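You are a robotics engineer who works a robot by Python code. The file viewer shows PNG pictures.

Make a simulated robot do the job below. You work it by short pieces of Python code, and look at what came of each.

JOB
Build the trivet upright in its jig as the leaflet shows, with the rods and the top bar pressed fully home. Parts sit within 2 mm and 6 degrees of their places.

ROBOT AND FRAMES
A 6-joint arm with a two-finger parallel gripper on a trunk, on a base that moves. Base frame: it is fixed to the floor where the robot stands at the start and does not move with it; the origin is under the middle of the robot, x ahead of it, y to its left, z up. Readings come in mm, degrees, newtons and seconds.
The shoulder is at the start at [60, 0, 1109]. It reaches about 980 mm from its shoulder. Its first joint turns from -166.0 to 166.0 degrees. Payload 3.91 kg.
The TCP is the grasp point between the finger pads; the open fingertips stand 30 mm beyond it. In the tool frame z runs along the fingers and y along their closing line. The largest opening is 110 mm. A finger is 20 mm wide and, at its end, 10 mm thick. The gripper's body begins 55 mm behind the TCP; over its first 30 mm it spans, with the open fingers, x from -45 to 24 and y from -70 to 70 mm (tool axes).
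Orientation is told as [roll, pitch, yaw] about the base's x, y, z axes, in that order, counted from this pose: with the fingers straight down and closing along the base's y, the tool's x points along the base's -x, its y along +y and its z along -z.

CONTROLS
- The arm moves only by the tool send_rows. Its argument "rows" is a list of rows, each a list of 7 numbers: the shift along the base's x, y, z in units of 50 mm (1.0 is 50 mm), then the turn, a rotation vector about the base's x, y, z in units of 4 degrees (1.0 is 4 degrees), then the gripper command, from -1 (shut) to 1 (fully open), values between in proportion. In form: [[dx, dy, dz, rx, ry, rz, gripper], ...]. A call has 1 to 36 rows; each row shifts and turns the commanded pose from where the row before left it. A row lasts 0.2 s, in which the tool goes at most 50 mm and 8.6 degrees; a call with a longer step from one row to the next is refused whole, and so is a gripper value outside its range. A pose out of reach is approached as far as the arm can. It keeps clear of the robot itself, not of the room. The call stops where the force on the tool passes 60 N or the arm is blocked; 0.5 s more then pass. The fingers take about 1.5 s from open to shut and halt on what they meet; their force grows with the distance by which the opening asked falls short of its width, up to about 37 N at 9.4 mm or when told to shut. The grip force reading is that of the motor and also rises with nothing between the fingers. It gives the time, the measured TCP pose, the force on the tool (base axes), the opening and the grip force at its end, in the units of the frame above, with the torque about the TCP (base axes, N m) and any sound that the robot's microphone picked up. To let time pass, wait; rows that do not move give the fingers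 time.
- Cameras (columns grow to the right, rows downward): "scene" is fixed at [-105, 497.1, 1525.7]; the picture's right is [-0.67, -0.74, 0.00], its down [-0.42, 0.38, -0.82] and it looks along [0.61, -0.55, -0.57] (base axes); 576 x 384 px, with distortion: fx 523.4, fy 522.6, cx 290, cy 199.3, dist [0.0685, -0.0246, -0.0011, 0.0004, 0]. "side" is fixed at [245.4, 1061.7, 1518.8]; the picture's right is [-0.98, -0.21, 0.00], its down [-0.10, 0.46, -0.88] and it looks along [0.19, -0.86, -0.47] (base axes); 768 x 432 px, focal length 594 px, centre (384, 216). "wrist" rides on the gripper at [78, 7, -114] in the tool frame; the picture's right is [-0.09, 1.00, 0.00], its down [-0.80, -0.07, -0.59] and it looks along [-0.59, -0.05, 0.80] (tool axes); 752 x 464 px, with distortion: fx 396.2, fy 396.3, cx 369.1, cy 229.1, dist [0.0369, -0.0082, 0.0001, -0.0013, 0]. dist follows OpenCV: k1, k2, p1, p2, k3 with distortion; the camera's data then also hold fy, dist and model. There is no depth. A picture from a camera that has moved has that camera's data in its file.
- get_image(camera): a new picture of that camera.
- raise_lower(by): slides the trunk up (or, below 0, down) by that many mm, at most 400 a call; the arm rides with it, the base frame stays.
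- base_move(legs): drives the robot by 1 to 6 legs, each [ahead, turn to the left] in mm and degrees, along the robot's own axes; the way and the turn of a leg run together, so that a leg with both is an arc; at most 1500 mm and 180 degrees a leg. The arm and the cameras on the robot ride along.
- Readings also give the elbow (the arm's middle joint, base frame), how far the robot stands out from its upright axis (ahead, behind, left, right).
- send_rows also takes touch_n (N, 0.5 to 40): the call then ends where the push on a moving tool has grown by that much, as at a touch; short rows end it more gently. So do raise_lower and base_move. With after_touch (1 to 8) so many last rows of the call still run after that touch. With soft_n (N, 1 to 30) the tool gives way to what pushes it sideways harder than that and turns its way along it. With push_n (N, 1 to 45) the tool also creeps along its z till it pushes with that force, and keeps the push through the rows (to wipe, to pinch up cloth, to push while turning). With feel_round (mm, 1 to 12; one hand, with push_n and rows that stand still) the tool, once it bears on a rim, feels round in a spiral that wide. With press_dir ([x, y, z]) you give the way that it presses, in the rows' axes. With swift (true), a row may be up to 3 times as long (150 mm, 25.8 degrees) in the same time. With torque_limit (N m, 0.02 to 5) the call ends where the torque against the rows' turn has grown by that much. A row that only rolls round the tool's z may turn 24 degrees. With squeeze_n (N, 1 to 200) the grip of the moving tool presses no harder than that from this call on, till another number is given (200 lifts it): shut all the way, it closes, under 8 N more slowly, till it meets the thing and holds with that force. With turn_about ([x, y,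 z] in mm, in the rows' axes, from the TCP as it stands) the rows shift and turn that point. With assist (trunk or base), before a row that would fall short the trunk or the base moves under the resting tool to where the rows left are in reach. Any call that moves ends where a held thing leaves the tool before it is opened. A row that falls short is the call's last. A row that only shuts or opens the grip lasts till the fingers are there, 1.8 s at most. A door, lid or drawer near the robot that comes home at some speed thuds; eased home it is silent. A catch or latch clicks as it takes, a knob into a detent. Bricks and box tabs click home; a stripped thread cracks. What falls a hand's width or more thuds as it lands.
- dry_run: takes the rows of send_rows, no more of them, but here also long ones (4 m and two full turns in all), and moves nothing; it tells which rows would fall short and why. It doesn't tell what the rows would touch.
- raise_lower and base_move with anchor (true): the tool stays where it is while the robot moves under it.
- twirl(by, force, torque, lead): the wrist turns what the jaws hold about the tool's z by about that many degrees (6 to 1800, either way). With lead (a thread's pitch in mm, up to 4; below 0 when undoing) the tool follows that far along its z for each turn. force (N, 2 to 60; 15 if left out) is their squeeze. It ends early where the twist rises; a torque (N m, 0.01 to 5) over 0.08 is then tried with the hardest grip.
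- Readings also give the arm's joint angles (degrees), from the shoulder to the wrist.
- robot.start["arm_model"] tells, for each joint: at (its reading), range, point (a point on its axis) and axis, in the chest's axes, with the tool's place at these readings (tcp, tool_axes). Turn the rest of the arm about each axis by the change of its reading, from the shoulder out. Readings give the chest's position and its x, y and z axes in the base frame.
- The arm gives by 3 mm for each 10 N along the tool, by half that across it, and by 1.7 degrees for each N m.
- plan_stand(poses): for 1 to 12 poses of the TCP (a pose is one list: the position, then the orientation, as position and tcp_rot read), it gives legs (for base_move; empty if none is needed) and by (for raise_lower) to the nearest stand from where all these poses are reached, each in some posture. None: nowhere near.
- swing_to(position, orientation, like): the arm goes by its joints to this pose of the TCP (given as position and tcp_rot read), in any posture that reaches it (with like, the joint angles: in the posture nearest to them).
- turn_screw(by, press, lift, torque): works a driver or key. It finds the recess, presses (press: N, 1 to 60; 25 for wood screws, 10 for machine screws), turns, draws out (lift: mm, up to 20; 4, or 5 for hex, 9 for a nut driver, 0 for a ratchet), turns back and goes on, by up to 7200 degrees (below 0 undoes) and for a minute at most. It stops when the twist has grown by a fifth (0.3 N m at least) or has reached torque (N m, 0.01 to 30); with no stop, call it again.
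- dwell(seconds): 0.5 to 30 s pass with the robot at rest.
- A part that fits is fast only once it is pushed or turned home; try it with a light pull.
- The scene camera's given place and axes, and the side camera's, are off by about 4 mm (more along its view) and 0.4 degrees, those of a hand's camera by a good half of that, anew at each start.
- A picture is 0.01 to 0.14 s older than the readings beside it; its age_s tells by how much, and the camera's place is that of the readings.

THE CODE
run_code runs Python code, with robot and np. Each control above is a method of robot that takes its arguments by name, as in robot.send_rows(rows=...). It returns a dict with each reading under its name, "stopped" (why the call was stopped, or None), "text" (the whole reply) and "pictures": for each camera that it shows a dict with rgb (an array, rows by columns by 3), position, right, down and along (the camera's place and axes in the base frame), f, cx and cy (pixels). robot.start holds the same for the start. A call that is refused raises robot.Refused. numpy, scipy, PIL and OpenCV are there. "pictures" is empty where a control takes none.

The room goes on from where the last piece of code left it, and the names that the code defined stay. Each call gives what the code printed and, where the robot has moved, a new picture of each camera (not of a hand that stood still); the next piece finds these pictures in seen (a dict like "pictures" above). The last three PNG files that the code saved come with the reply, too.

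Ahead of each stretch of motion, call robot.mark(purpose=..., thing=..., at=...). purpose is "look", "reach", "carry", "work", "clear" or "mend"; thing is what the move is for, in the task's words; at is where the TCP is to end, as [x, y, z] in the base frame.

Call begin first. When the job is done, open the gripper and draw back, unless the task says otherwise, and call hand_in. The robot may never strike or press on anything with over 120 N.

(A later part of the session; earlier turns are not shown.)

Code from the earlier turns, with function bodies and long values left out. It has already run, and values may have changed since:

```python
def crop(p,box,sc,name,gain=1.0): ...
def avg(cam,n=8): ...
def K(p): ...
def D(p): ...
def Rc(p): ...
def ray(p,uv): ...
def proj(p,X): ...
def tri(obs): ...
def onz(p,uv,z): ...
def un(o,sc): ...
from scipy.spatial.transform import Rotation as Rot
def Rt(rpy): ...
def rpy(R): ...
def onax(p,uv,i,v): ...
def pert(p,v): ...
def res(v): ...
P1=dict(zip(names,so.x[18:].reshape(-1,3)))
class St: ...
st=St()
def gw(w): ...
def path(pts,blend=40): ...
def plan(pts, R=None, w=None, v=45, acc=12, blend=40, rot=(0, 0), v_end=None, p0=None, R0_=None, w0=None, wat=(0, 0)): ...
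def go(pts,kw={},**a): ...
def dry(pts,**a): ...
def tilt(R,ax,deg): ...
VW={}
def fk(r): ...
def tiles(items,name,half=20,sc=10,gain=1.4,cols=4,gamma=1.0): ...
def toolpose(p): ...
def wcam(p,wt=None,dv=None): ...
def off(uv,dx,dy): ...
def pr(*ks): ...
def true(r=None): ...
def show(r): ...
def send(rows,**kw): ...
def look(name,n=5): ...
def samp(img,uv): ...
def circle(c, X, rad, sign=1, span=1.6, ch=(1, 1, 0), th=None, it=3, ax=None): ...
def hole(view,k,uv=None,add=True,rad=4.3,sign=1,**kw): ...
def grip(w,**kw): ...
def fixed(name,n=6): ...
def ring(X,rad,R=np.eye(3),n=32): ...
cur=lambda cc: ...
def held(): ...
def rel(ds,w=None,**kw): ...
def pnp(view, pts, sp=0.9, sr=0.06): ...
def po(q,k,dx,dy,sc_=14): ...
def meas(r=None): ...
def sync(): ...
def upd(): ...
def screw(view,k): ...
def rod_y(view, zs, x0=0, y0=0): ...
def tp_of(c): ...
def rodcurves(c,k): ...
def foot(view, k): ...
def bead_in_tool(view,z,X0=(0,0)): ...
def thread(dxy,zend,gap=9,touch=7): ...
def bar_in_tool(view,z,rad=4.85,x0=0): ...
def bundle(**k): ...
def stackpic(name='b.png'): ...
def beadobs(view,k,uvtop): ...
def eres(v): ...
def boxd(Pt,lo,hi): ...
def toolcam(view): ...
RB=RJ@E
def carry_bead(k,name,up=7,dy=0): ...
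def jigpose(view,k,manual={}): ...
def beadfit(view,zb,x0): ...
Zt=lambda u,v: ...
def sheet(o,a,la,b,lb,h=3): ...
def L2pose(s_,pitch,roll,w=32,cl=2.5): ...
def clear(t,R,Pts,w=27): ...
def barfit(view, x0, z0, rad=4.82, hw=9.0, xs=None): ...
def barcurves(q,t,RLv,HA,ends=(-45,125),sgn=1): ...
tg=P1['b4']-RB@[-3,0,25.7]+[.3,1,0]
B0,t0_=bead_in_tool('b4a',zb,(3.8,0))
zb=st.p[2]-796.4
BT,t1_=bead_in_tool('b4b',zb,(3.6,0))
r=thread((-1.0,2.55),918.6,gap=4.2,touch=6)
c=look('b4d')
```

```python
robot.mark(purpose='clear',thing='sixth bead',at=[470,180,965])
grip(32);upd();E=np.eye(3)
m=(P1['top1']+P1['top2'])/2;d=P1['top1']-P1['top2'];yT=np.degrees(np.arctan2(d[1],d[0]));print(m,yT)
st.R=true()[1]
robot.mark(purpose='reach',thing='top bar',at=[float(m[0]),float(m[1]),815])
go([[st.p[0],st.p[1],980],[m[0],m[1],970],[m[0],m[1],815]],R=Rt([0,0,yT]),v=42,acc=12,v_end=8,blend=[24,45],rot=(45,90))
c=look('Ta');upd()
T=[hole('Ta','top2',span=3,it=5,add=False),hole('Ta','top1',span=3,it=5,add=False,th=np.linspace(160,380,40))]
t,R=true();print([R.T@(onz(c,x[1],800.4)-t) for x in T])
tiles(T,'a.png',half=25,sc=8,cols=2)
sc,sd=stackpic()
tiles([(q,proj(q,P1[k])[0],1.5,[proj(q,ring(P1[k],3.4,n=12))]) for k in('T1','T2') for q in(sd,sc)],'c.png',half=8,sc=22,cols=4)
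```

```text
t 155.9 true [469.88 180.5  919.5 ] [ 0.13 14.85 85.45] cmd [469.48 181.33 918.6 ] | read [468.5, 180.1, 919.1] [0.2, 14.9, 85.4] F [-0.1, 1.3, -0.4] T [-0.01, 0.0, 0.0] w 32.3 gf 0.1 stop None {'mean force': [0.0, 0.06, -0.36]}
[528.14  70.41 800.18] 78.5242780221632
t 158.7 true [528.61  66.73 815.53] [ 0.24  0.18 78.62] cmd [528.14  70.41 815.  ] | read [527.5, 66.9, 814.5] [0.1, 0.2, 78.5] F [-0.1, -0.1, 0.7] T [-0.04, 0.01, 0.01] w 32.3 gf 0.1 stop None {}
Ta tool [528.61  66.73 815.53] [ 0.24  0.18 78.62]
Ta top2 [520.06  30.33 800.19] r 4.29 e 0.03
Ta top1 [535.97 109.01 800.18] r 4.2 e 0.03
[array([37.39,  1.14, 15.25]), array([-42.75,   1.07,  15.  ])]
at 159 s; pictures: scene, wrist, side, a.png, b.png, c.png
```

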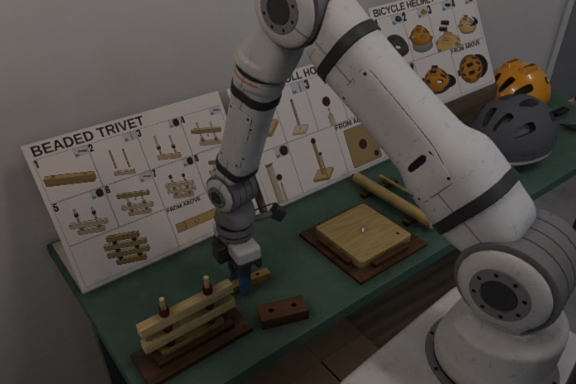

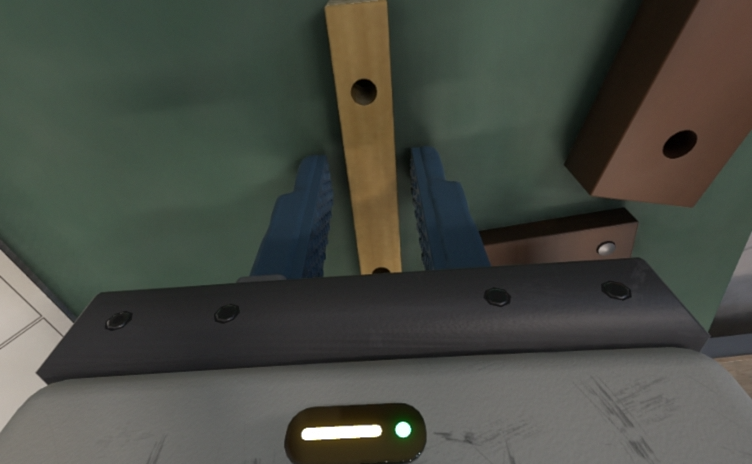

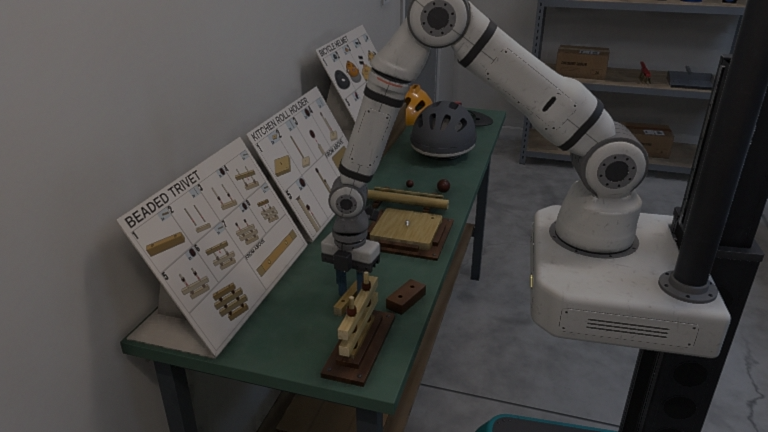

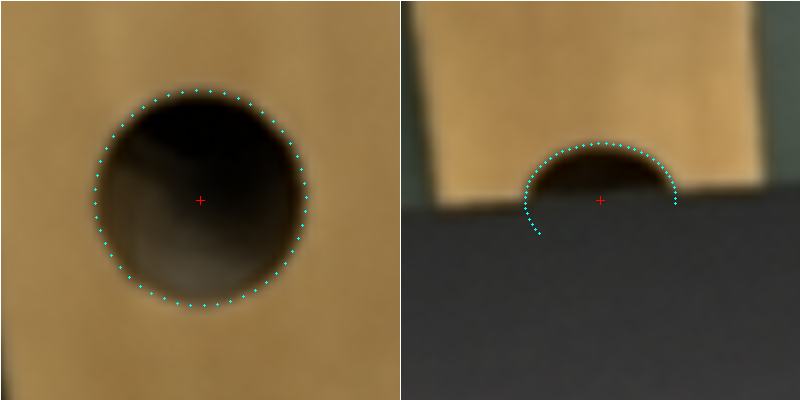

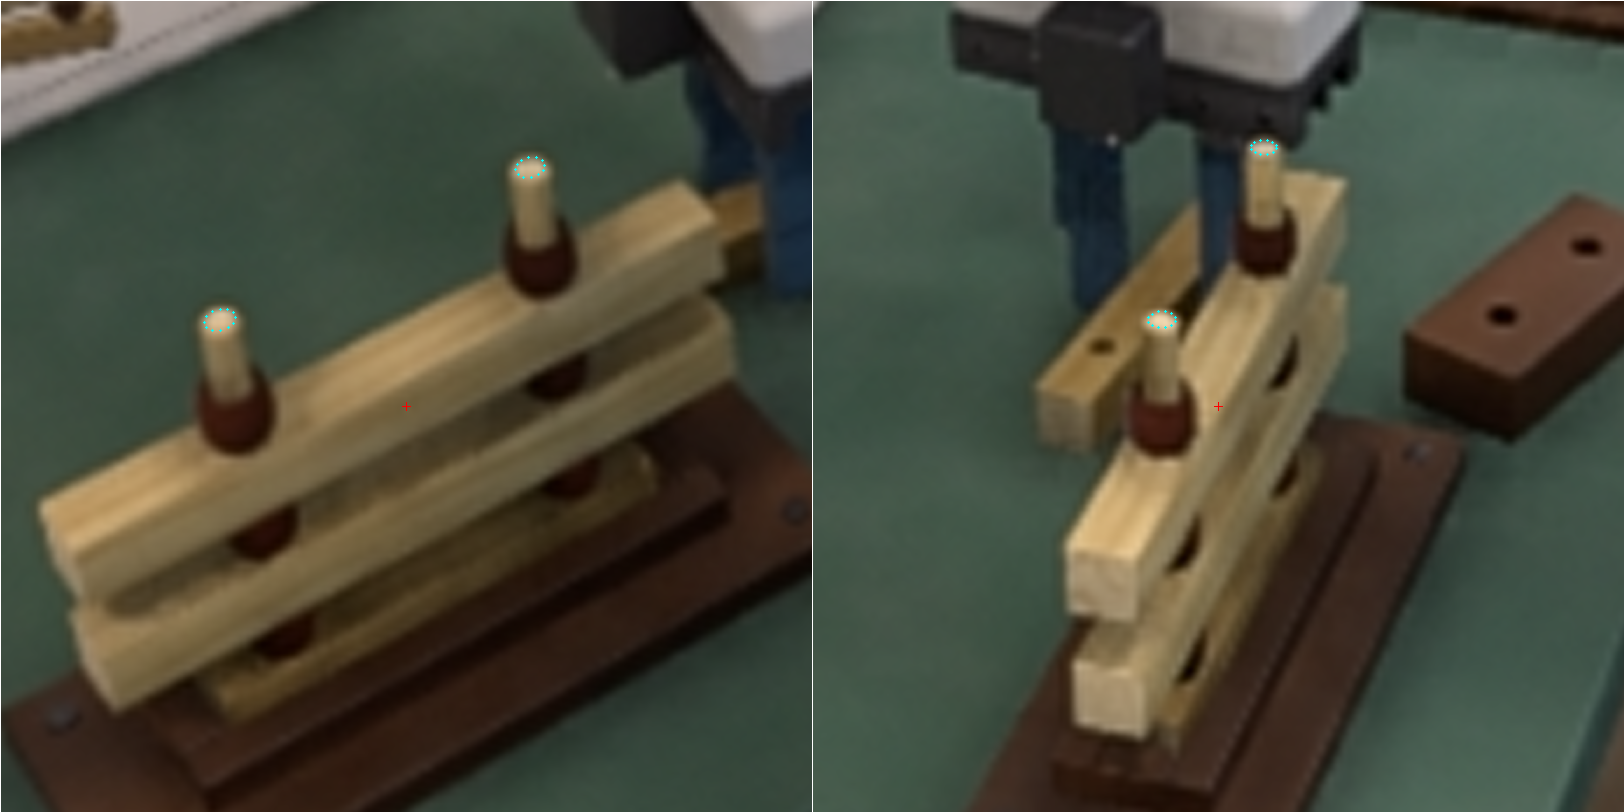

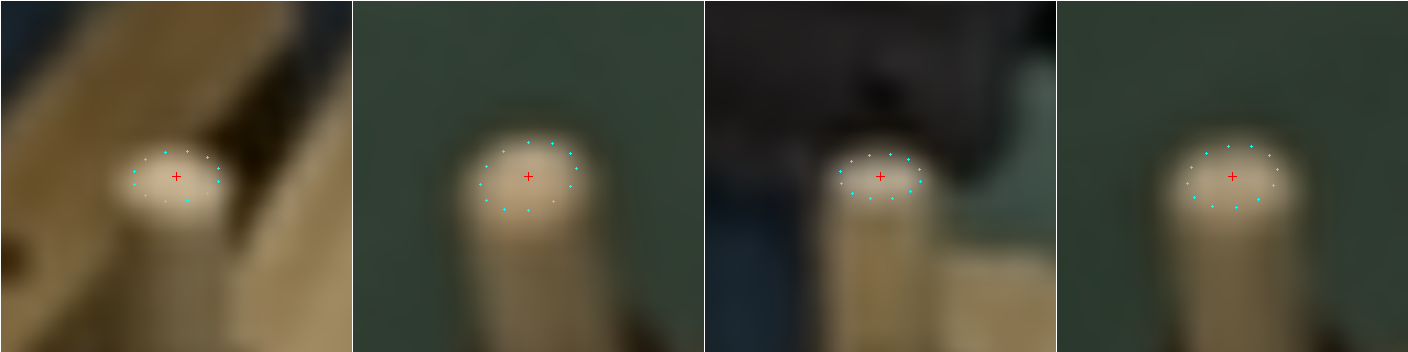

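```python
dd=R@[-2.8,0.9,0.8]
r=send([[*map(float,dd/50),0,0,0,gw(28)],[0,0,0,0,0,0,gw(24)],[0,0,0,0,0,0,-1]]);upd()
look('Tb');Ha,Hb,T=bar_in_tool('Tb',14.5,rad=4.27)
Rg=true()[1];print(rpy(Rg))
d=P1['T1']-P1['T2'];yawJ=np.degrees(np.arctan2(d[1],d[0]));e=Ha-Hb;yh=np.degrees(np.arctan2(e[1],e[0]));print('rod line',yawJ,'bar in tool',yh)
assert r['grip_width']>15 and abs(yh)<.8 and 12<Ha[2]<17 and abs(Ha[0]-40)<3
st.R=Rg;RT=Rot.from_euler('z',yawJ+yh-rpy(Rg)[2],degrees=True).as_matrix()@Rg
tg=(P1['T1']+P1['T2'])/2+[0,0,7]-RT@((Ha+Hb)/2+[0,0,20]);print(tg);assert 958<tg[2]<966
robot.mark(purpose='carry',thing='top bar',at=[float(tg[0]),float(tg[1]),935])
go([[st.p[0],st.p[1],tg[2]+24],tg+[0,0,24],tg],R=RT,v=40,acc=10,v_end=6,blend=[55,21],rot=(90,30))
def topcheck(name):
    global Ha,Hb,c,t,R,sc,sd
    c=look(name);Ha,Hb,T=bar_in_tool(name,Ha[2],rad=4.27,x0=Ha[0]-40)
    sc=fixed('scene');sd=fixed('side');mid=(P1['T1']+P1['T2'])/2;t,R=toolpose(VW[name])
    tiles([(q,proj(q,mid+[0,0,5])[0],1.8,rodcurves(q,'T1')+rodcurves(q,'T2')+[proj(q,ring(t+R@H,4.3,n=12)) for H in(Ha,Hb)]) for q in(sc,sd)],'b.png',half=42,sc=10,cols=2)
    q=toolcam(name);zr=t[2]-920.6
    tiles([(q,T[0][1],3,[proj(q,ring(Ha+[0,0,20],4.27)),proj(q,ring(np.r_[Ha[:2],zr],3.65))])],'a.png',half=24,sc=15,cols=1)
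    print(t+R@Ha-P1['T2'],t+R@Hb-P1['T1'])
topcheck('Tc')
```

```text
t 159.7 true [529.69  72.96 815.57] [ 0.06  0.24 78.65] cmd [527.81  72.54 814.27] | read [526.6, 71.2, 814.2] [0.1, 0.2, 78.6] F [0.0, 0.3, 1.1] T [-0.02, 0.0, 0.01] w 16.9 gf 36.9 stop None {'mean force': [0.22, 0.32, 0.41]}
Tb tool [529.69  72.96 815.57] [ 0.06  0.24 78.65]
holes [41.62  0.01 14.5 ] 4.278944398339791 [-38.47  -0.04  14.5 ] 4.2588623381718245 scaled [41.67  0.01 14.35] [-38.33  -0.03  14.35]
[ 0.06  0.24 78.65]
rod line 85.46455020435549 bar in tool 0.03162237025426474
[473.58 217.53 961.97]
t 162.8 true [472.61 216.86 962.22] [-0.07  0.36 85.41] cmd [473.58 217.53 961.97] | read [472.3, 217.8, 961.9] [-0.1, 0.3, 85.2] F [0.2, -0.2, -1.5] T [0.04, -0.01, 0.01] w 16.9 gf 37.3 stop None {}
Tc tool [472.61 216.86 962.22] [-0.07  0.36 85.41]
holes [41.66  0.02 14.35] 4.280112179773361 [-38.35  -0.02  14.35] 4.250346290826585 scaled [41.67  0.02 14.33] [-38.33  -0.02  14.33]
[-0.97 -0.59 27.52] [-0.86 -0.65 27.02]
at 163 s; pictures: scene, wrist, side, b.png, a.png
```

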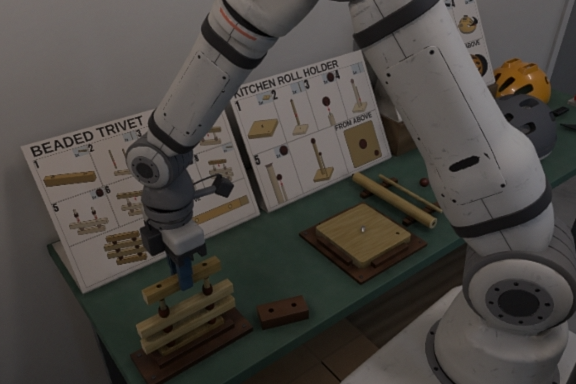

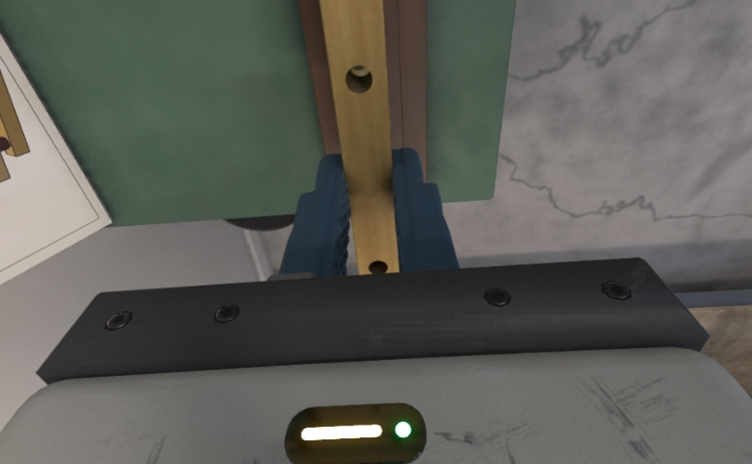

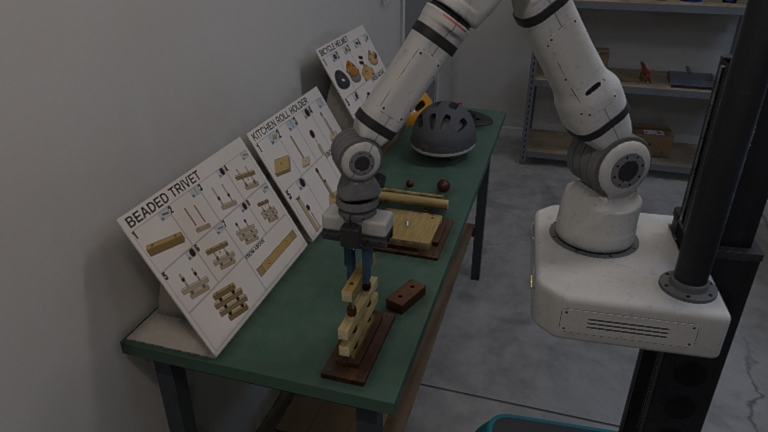

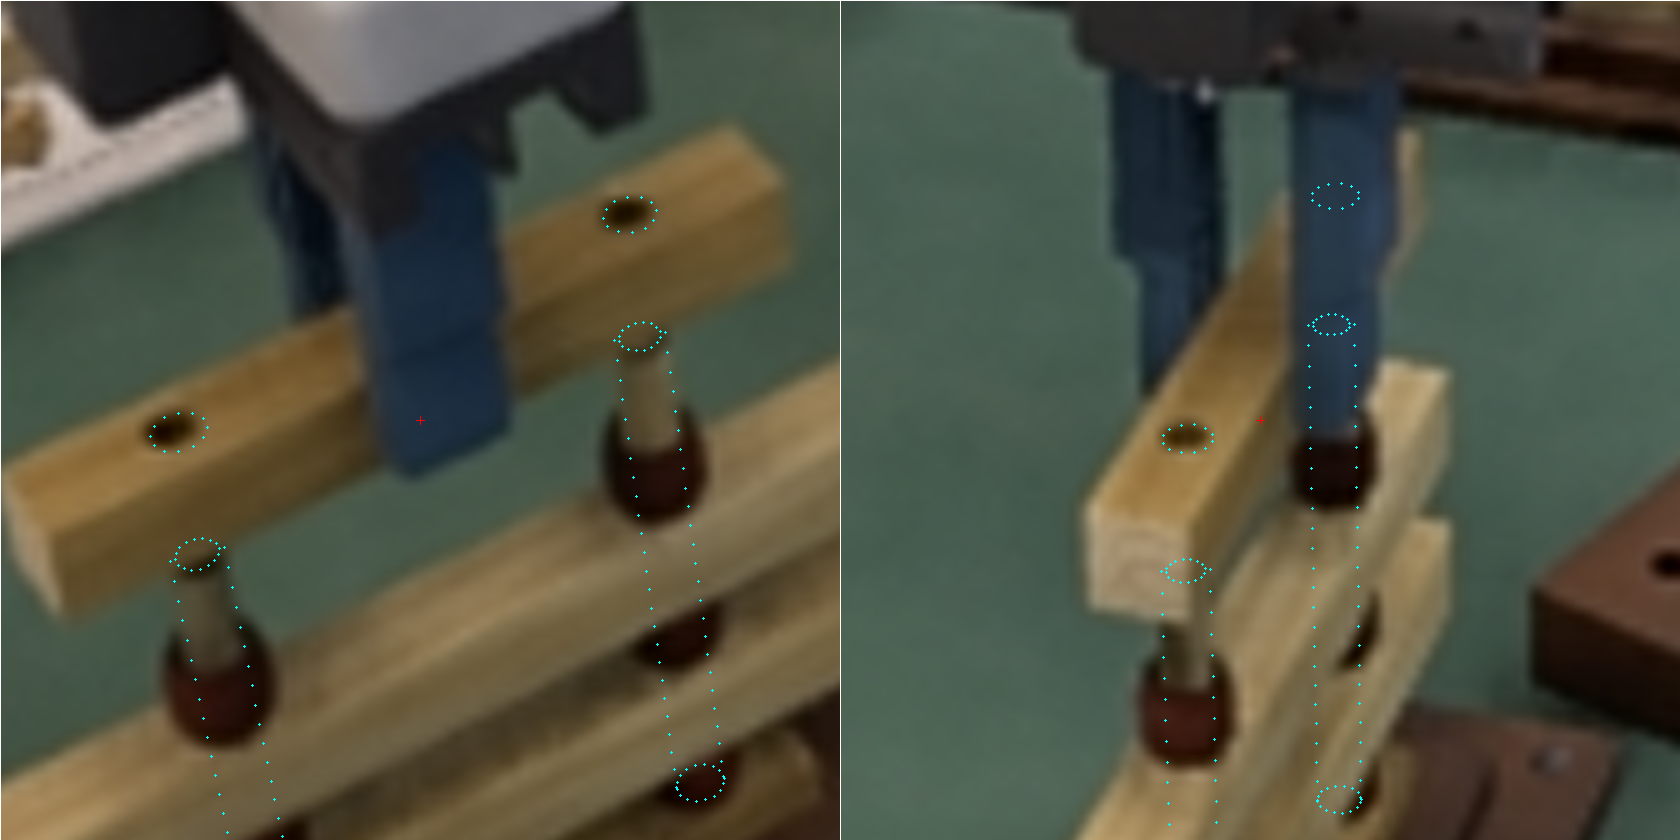

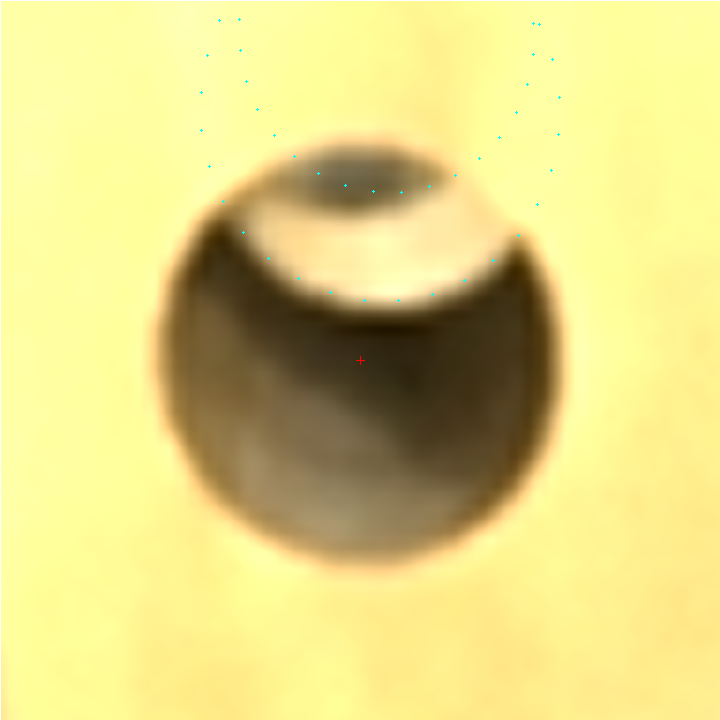

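```python
robot.mark(purpose='work',thing='top bar',at=[473.6,217.6,935])
r=rel([[0.6,0.6,-3],[0,0,-2.5]]+[[0,0,-1.5]]*8,touch_n=10)
topcheck('Td')
```

```text
t 165.1 true [473.88 217.95 954.08] [-0.04  0.32 85.39] cmd [474.18 218.13 944.47] | read [472.5, 217.6, 954.4] [0.0, 0.3, 85.2] F [-0.1, -0.3, 1.8] T [0.02, 0.03, 0.02] w 16.9 gf 37.1 stop stopped in row 9: the force on the tool changed by as much as was asked; the commanded pose now lies on the row's line, as far along as the tool got {'stopped in row 9': "the force on the tool changed by as much as was asked; the commanded pose now lies on the row's line, as far along as the tool got"}
Td tool [473.88 217.95 954.08] [-0.04  0.32 85.39]
holes [41.66  0.02 14.33] 4.264533605151027 [-38.34  -0.02  14.33] 4.246067794370632 scaled [41.66  0.02 14.33] [-38.34  -0.02  14.33]
[ 0.28  0.52 19.34] [ 0.41  0.46 18.9 ]
at 165 s; pictures: scene, wrist, side, b.png, a.png
```

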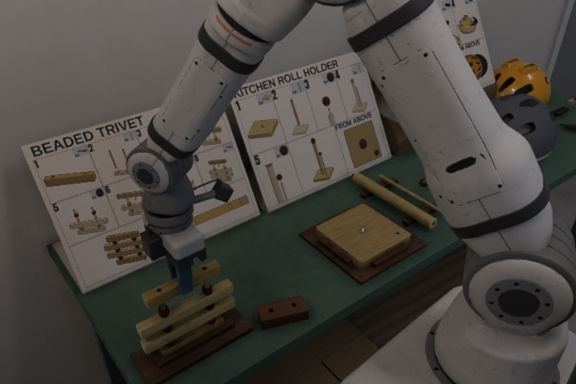

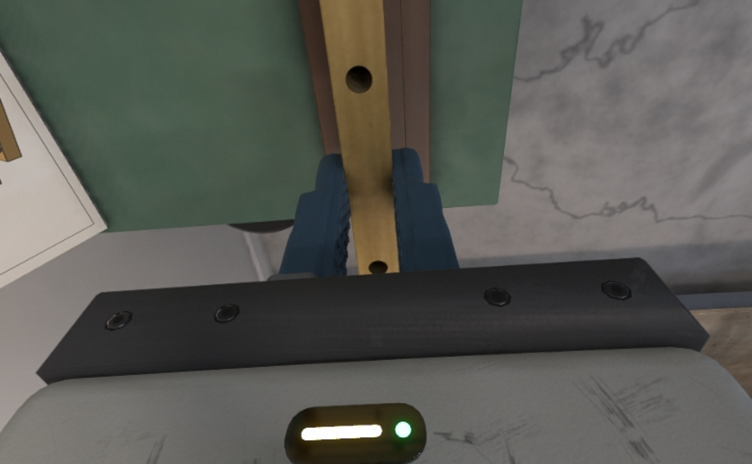

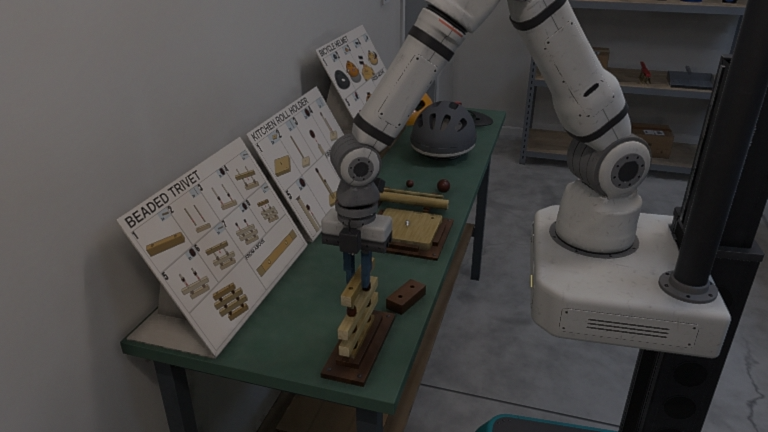

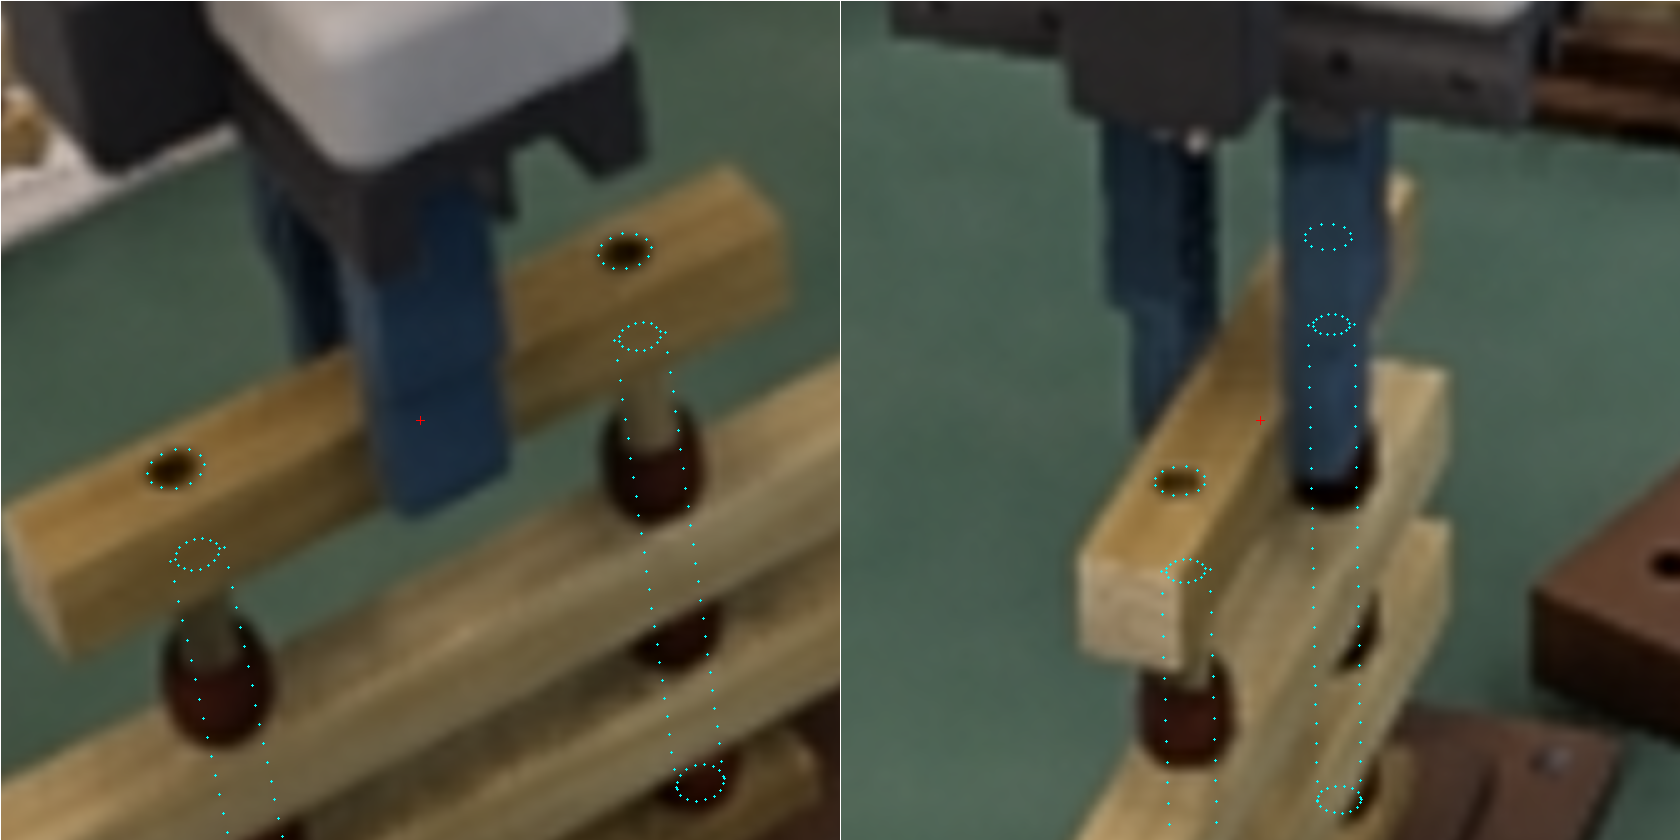

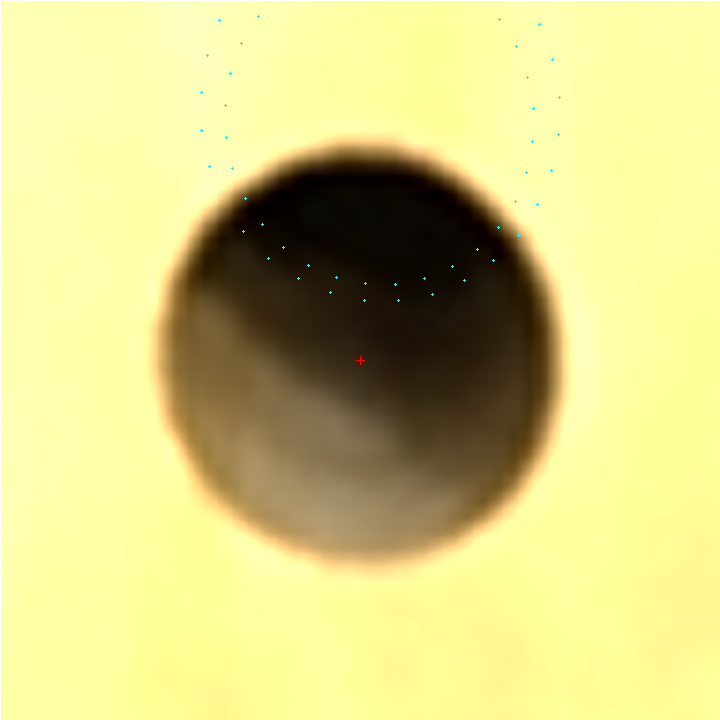

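```python
r=rel([[0,0,-3]]*11,touch_n=27)
topcheck('Te')
```

```text
t 167.1 true [476.14 217.89 947.26] [-0.45  0.07 85.45] cmd [473.33 218.25 921.41] | read [474.4, 217.9, 946.2] [-0.5, 0.1, 85.3] F [0.0, -0.1, -0.7] T [0.0, 0.02, -0.01] w 16.9 gf 37.6 stop stopped in row 7: the force on the tool changed by as much as was asked; the commanded pose now lies on the row's line, as far along as the tool got {'stopped in row 7': "the force on the tool changed by as much as was asked; the commanded pose now lies on the row's line, as far along as the tool got"}
Te tool [476.14 217.89 947.26] [-0.45  0.07 85.45]
holes [40.28 -0.27 14.33] 4.429755516547916 [-41.72  -0.26  14.33] 4.4183320025779675 scaled [41.19 -0.09 11.17] [-38.81  -0.09  11.17]
[ 2.81  0.97 15.5 ] [ 2.82  0.93 15.42]
at 167 s; pictures: scene, wrist, side, b.png, a.png
```

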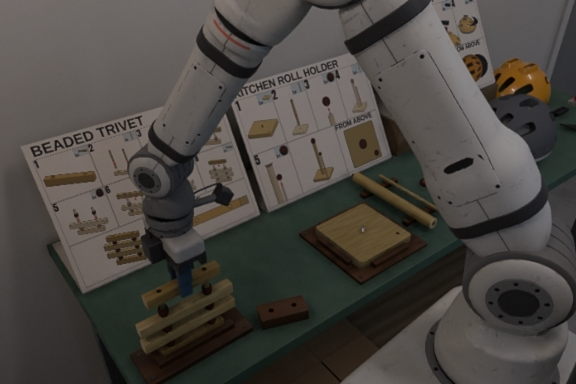

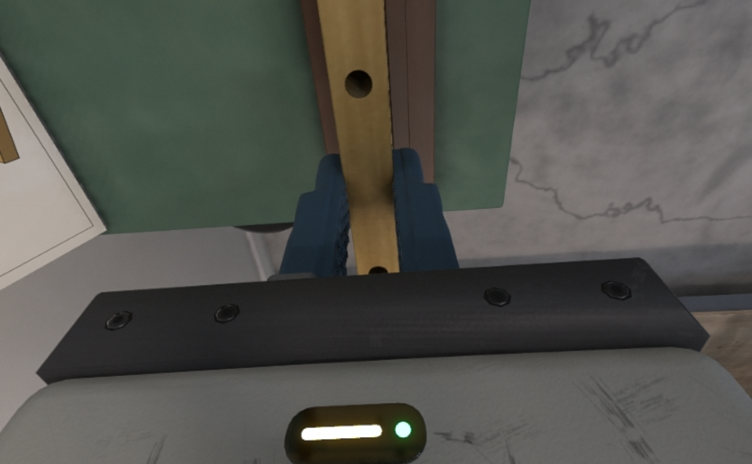

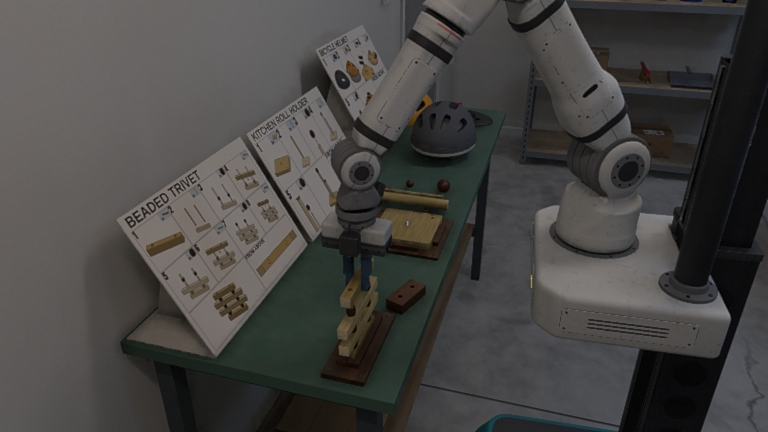

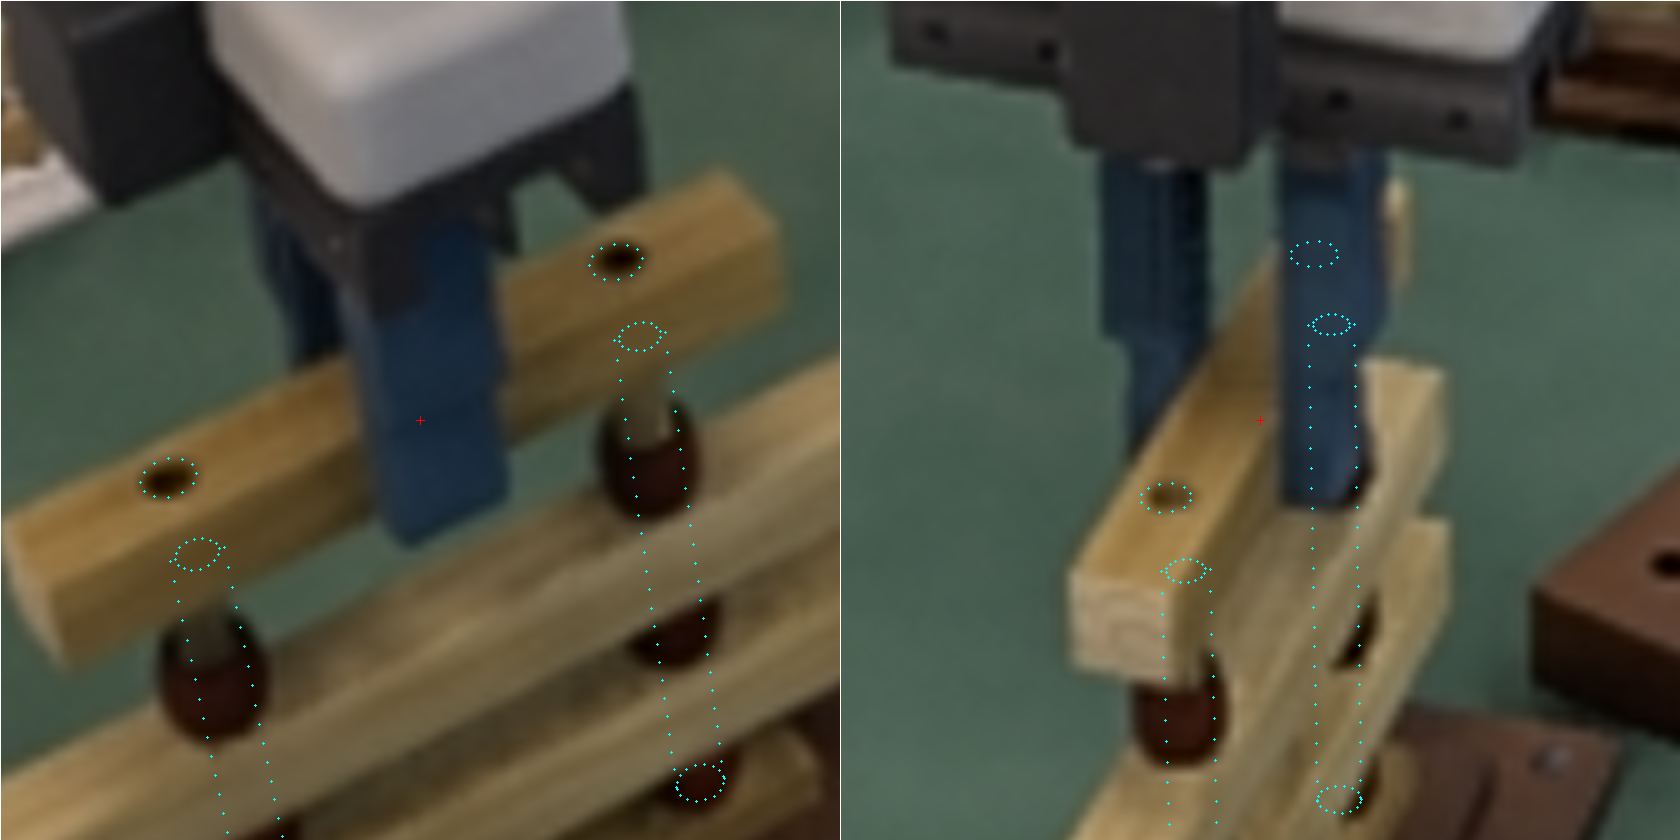

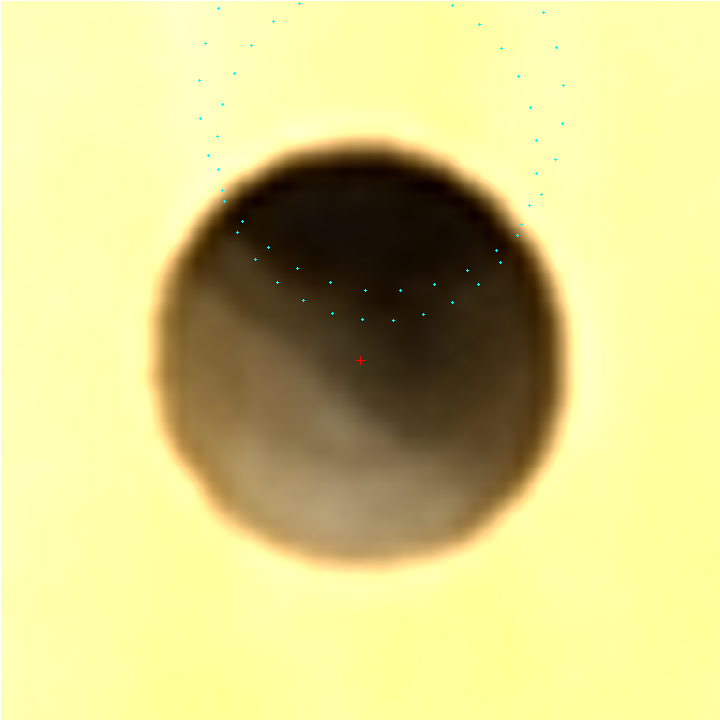

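```python
st.R=true()[1];rv=np.degrees(Rot.from_matrix(Rt([0,0,85.4])@st.R.T).as_rotvec())/4
send([[-2.0/50,-0.5/50,0,*map(float,rv),-1],[0,0,0,0,0,0,-1],[0,0,0,0,0,0,gw(28)]])
upd();mid=(P1['T1']+P1['T2'])/2
go([mid[0],mid[1],971],v=14,acc=8)
grip(0);upd()
c=look('Tf');crop(c,(300,40,440,290),4,'a.png',1.6);sc,sd=stackpic()
Ha,Hb,T=bar_in_tool('Tf',35,rad=4.27)
```

```text
t 168.1 true [472.58 217.11 947.91] [ 0.48 -0.12 85.42] cmd [473.44 217.84 947.04] | read [471.2, 216.5, 947.7] [0.6, -0.2, 85.2] F [-0.3, -0.2, -0.2] T [-0.02, 0.0, -0.02] w 27.5 gf 0.1 stop None {'mean force': [0.29, 0.08, -0.75]}
t 169.1 true [473.97 215.26 971.63] [ 0.45 -0.21 85.33] cmd [473.41 215.73 971.  ] | read [471.3, 213.3, 970.5] [0.6, -0.2, 85.2] F [-0.1, -0.3, 0.3] T [-0.01, -0.01, 0.0] w 27.5 gf 0.1 stop None {}
t 170.1 true [474.24 215.25 971.22] [ 0.46 -0.2  85.33] cmd [473.41 215.73 971.  ] | read [471.5, 213.3, 970.1] [0.6, -0.2, 85.2] F [-0.6, 0.2, -0.2] T [0.02, 0.02, -0.02] w 0.2 gf 28.9 stop None {'mean force': [-0.26, 0.07, 0.14]}
Tf tool [474.24 215.25 971.22] [ 0.46 -0.2  85.33]
holes [38.33 -0.04 35.  ] 4.304266367598775 [-39.44  -1.71  35.  ] 3.00621461252074 scaled [37.21 -0.24 39.27] [-42.77  -1.95  39.27]
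at 170 s; pictures: scene, wrist, side, a.png, b.png
```

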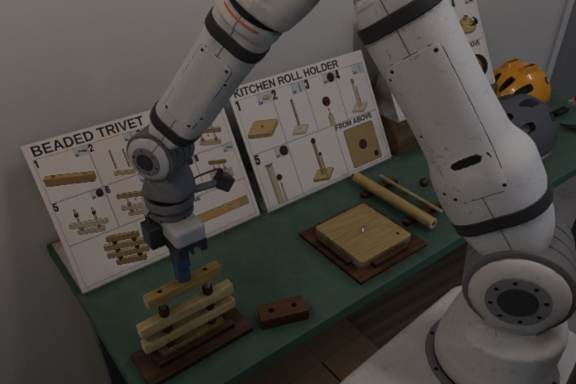

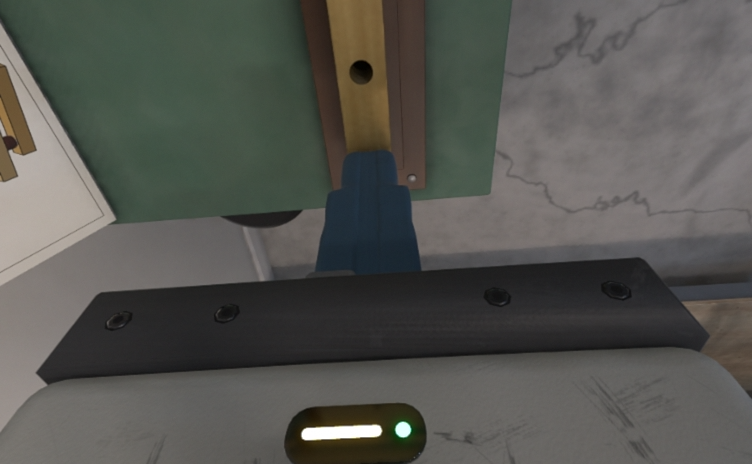

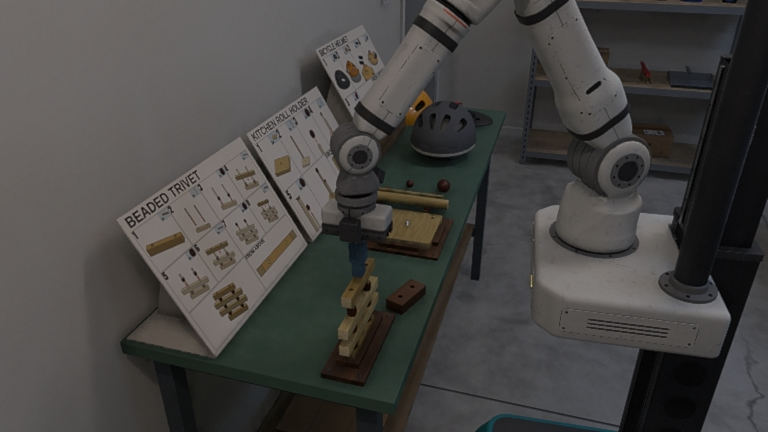

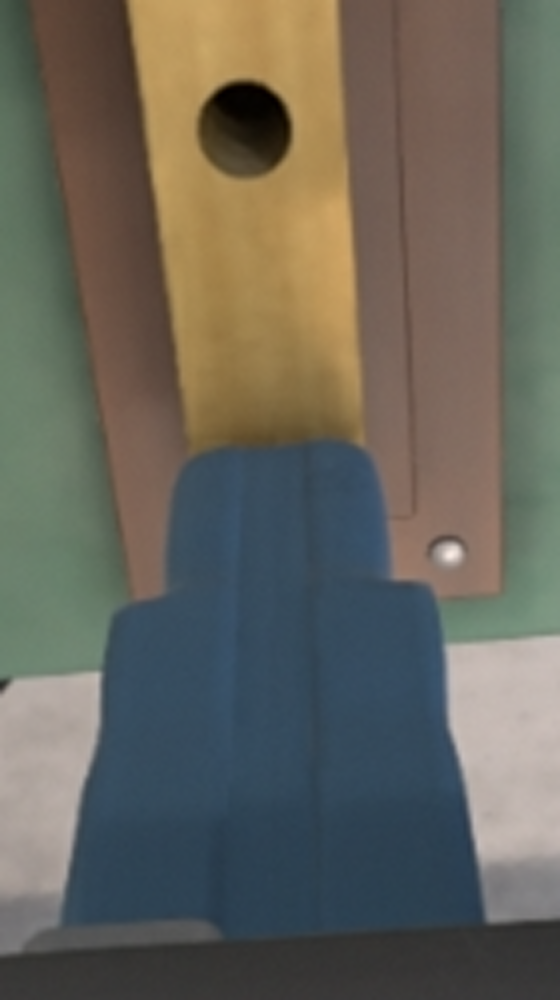

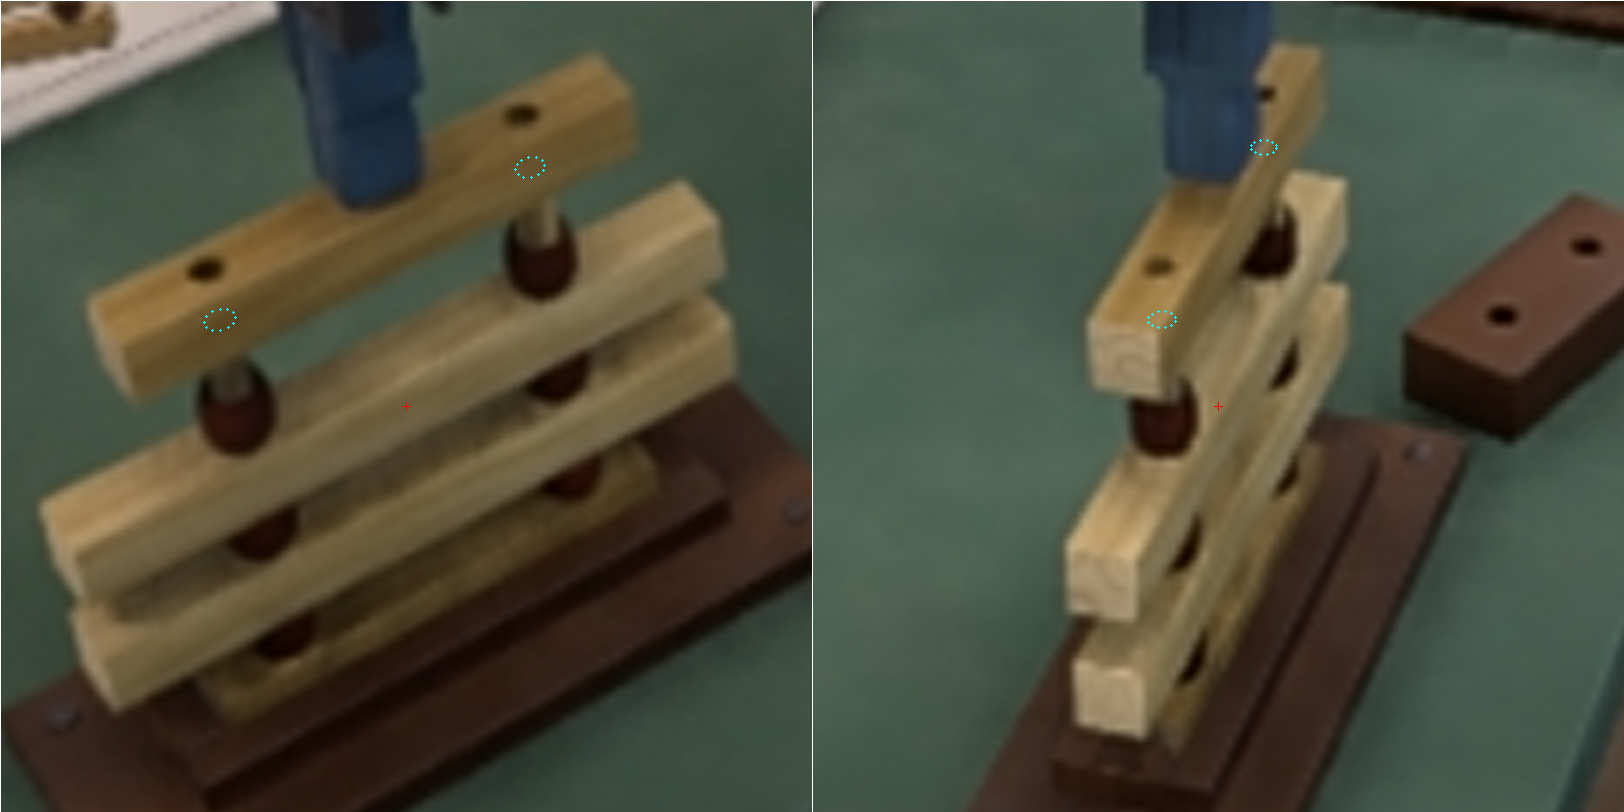

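```python
send([[0.1/50,1.6/50,-3.5/50,*map(float,-0.6*rv),-1]],turn_about=[0,0,-30])
r=rel([[0,0,0]]*14,push_n=45,press_dir=[0,0,-1])
c=look('Tg');crop(c,(300,40,440,290),4,'a.png',1.6);sc,sd=stackpic()
```

```text
t 170.6 true [474.35 217.83 966.78] [ 0.08  0.23 85.31] cmd [473.42 217.06 967.49] | read [472.6, 215.0, 966.8] [0.1, 0.3, 85.3] F [0.3, -0.5, 0.2] T [-0.04, 0.01, -0.01] w 0.2 gf 28.9 stop None {}
t 173.6 true [474.48 217.54 948.94] [-0.18 -0.09 85.42] cmd [473.42 217.06 967.49] | read [474.3, 215.4, 949.5] [-0.2, 0.0, 85.3] F [-1.2, -2.4, 43.5] T [-0.15, 0.22, 0.01] w 0.2 gf 29.2 stop None {'mean force': [-1.14, -1.21, 31.99]}
Tg tool [474.48 217.54 948.94] [-0.18 -0.09 85.42]
at 174 s; pictures: scene, wrist, side, a.png, b.png
```

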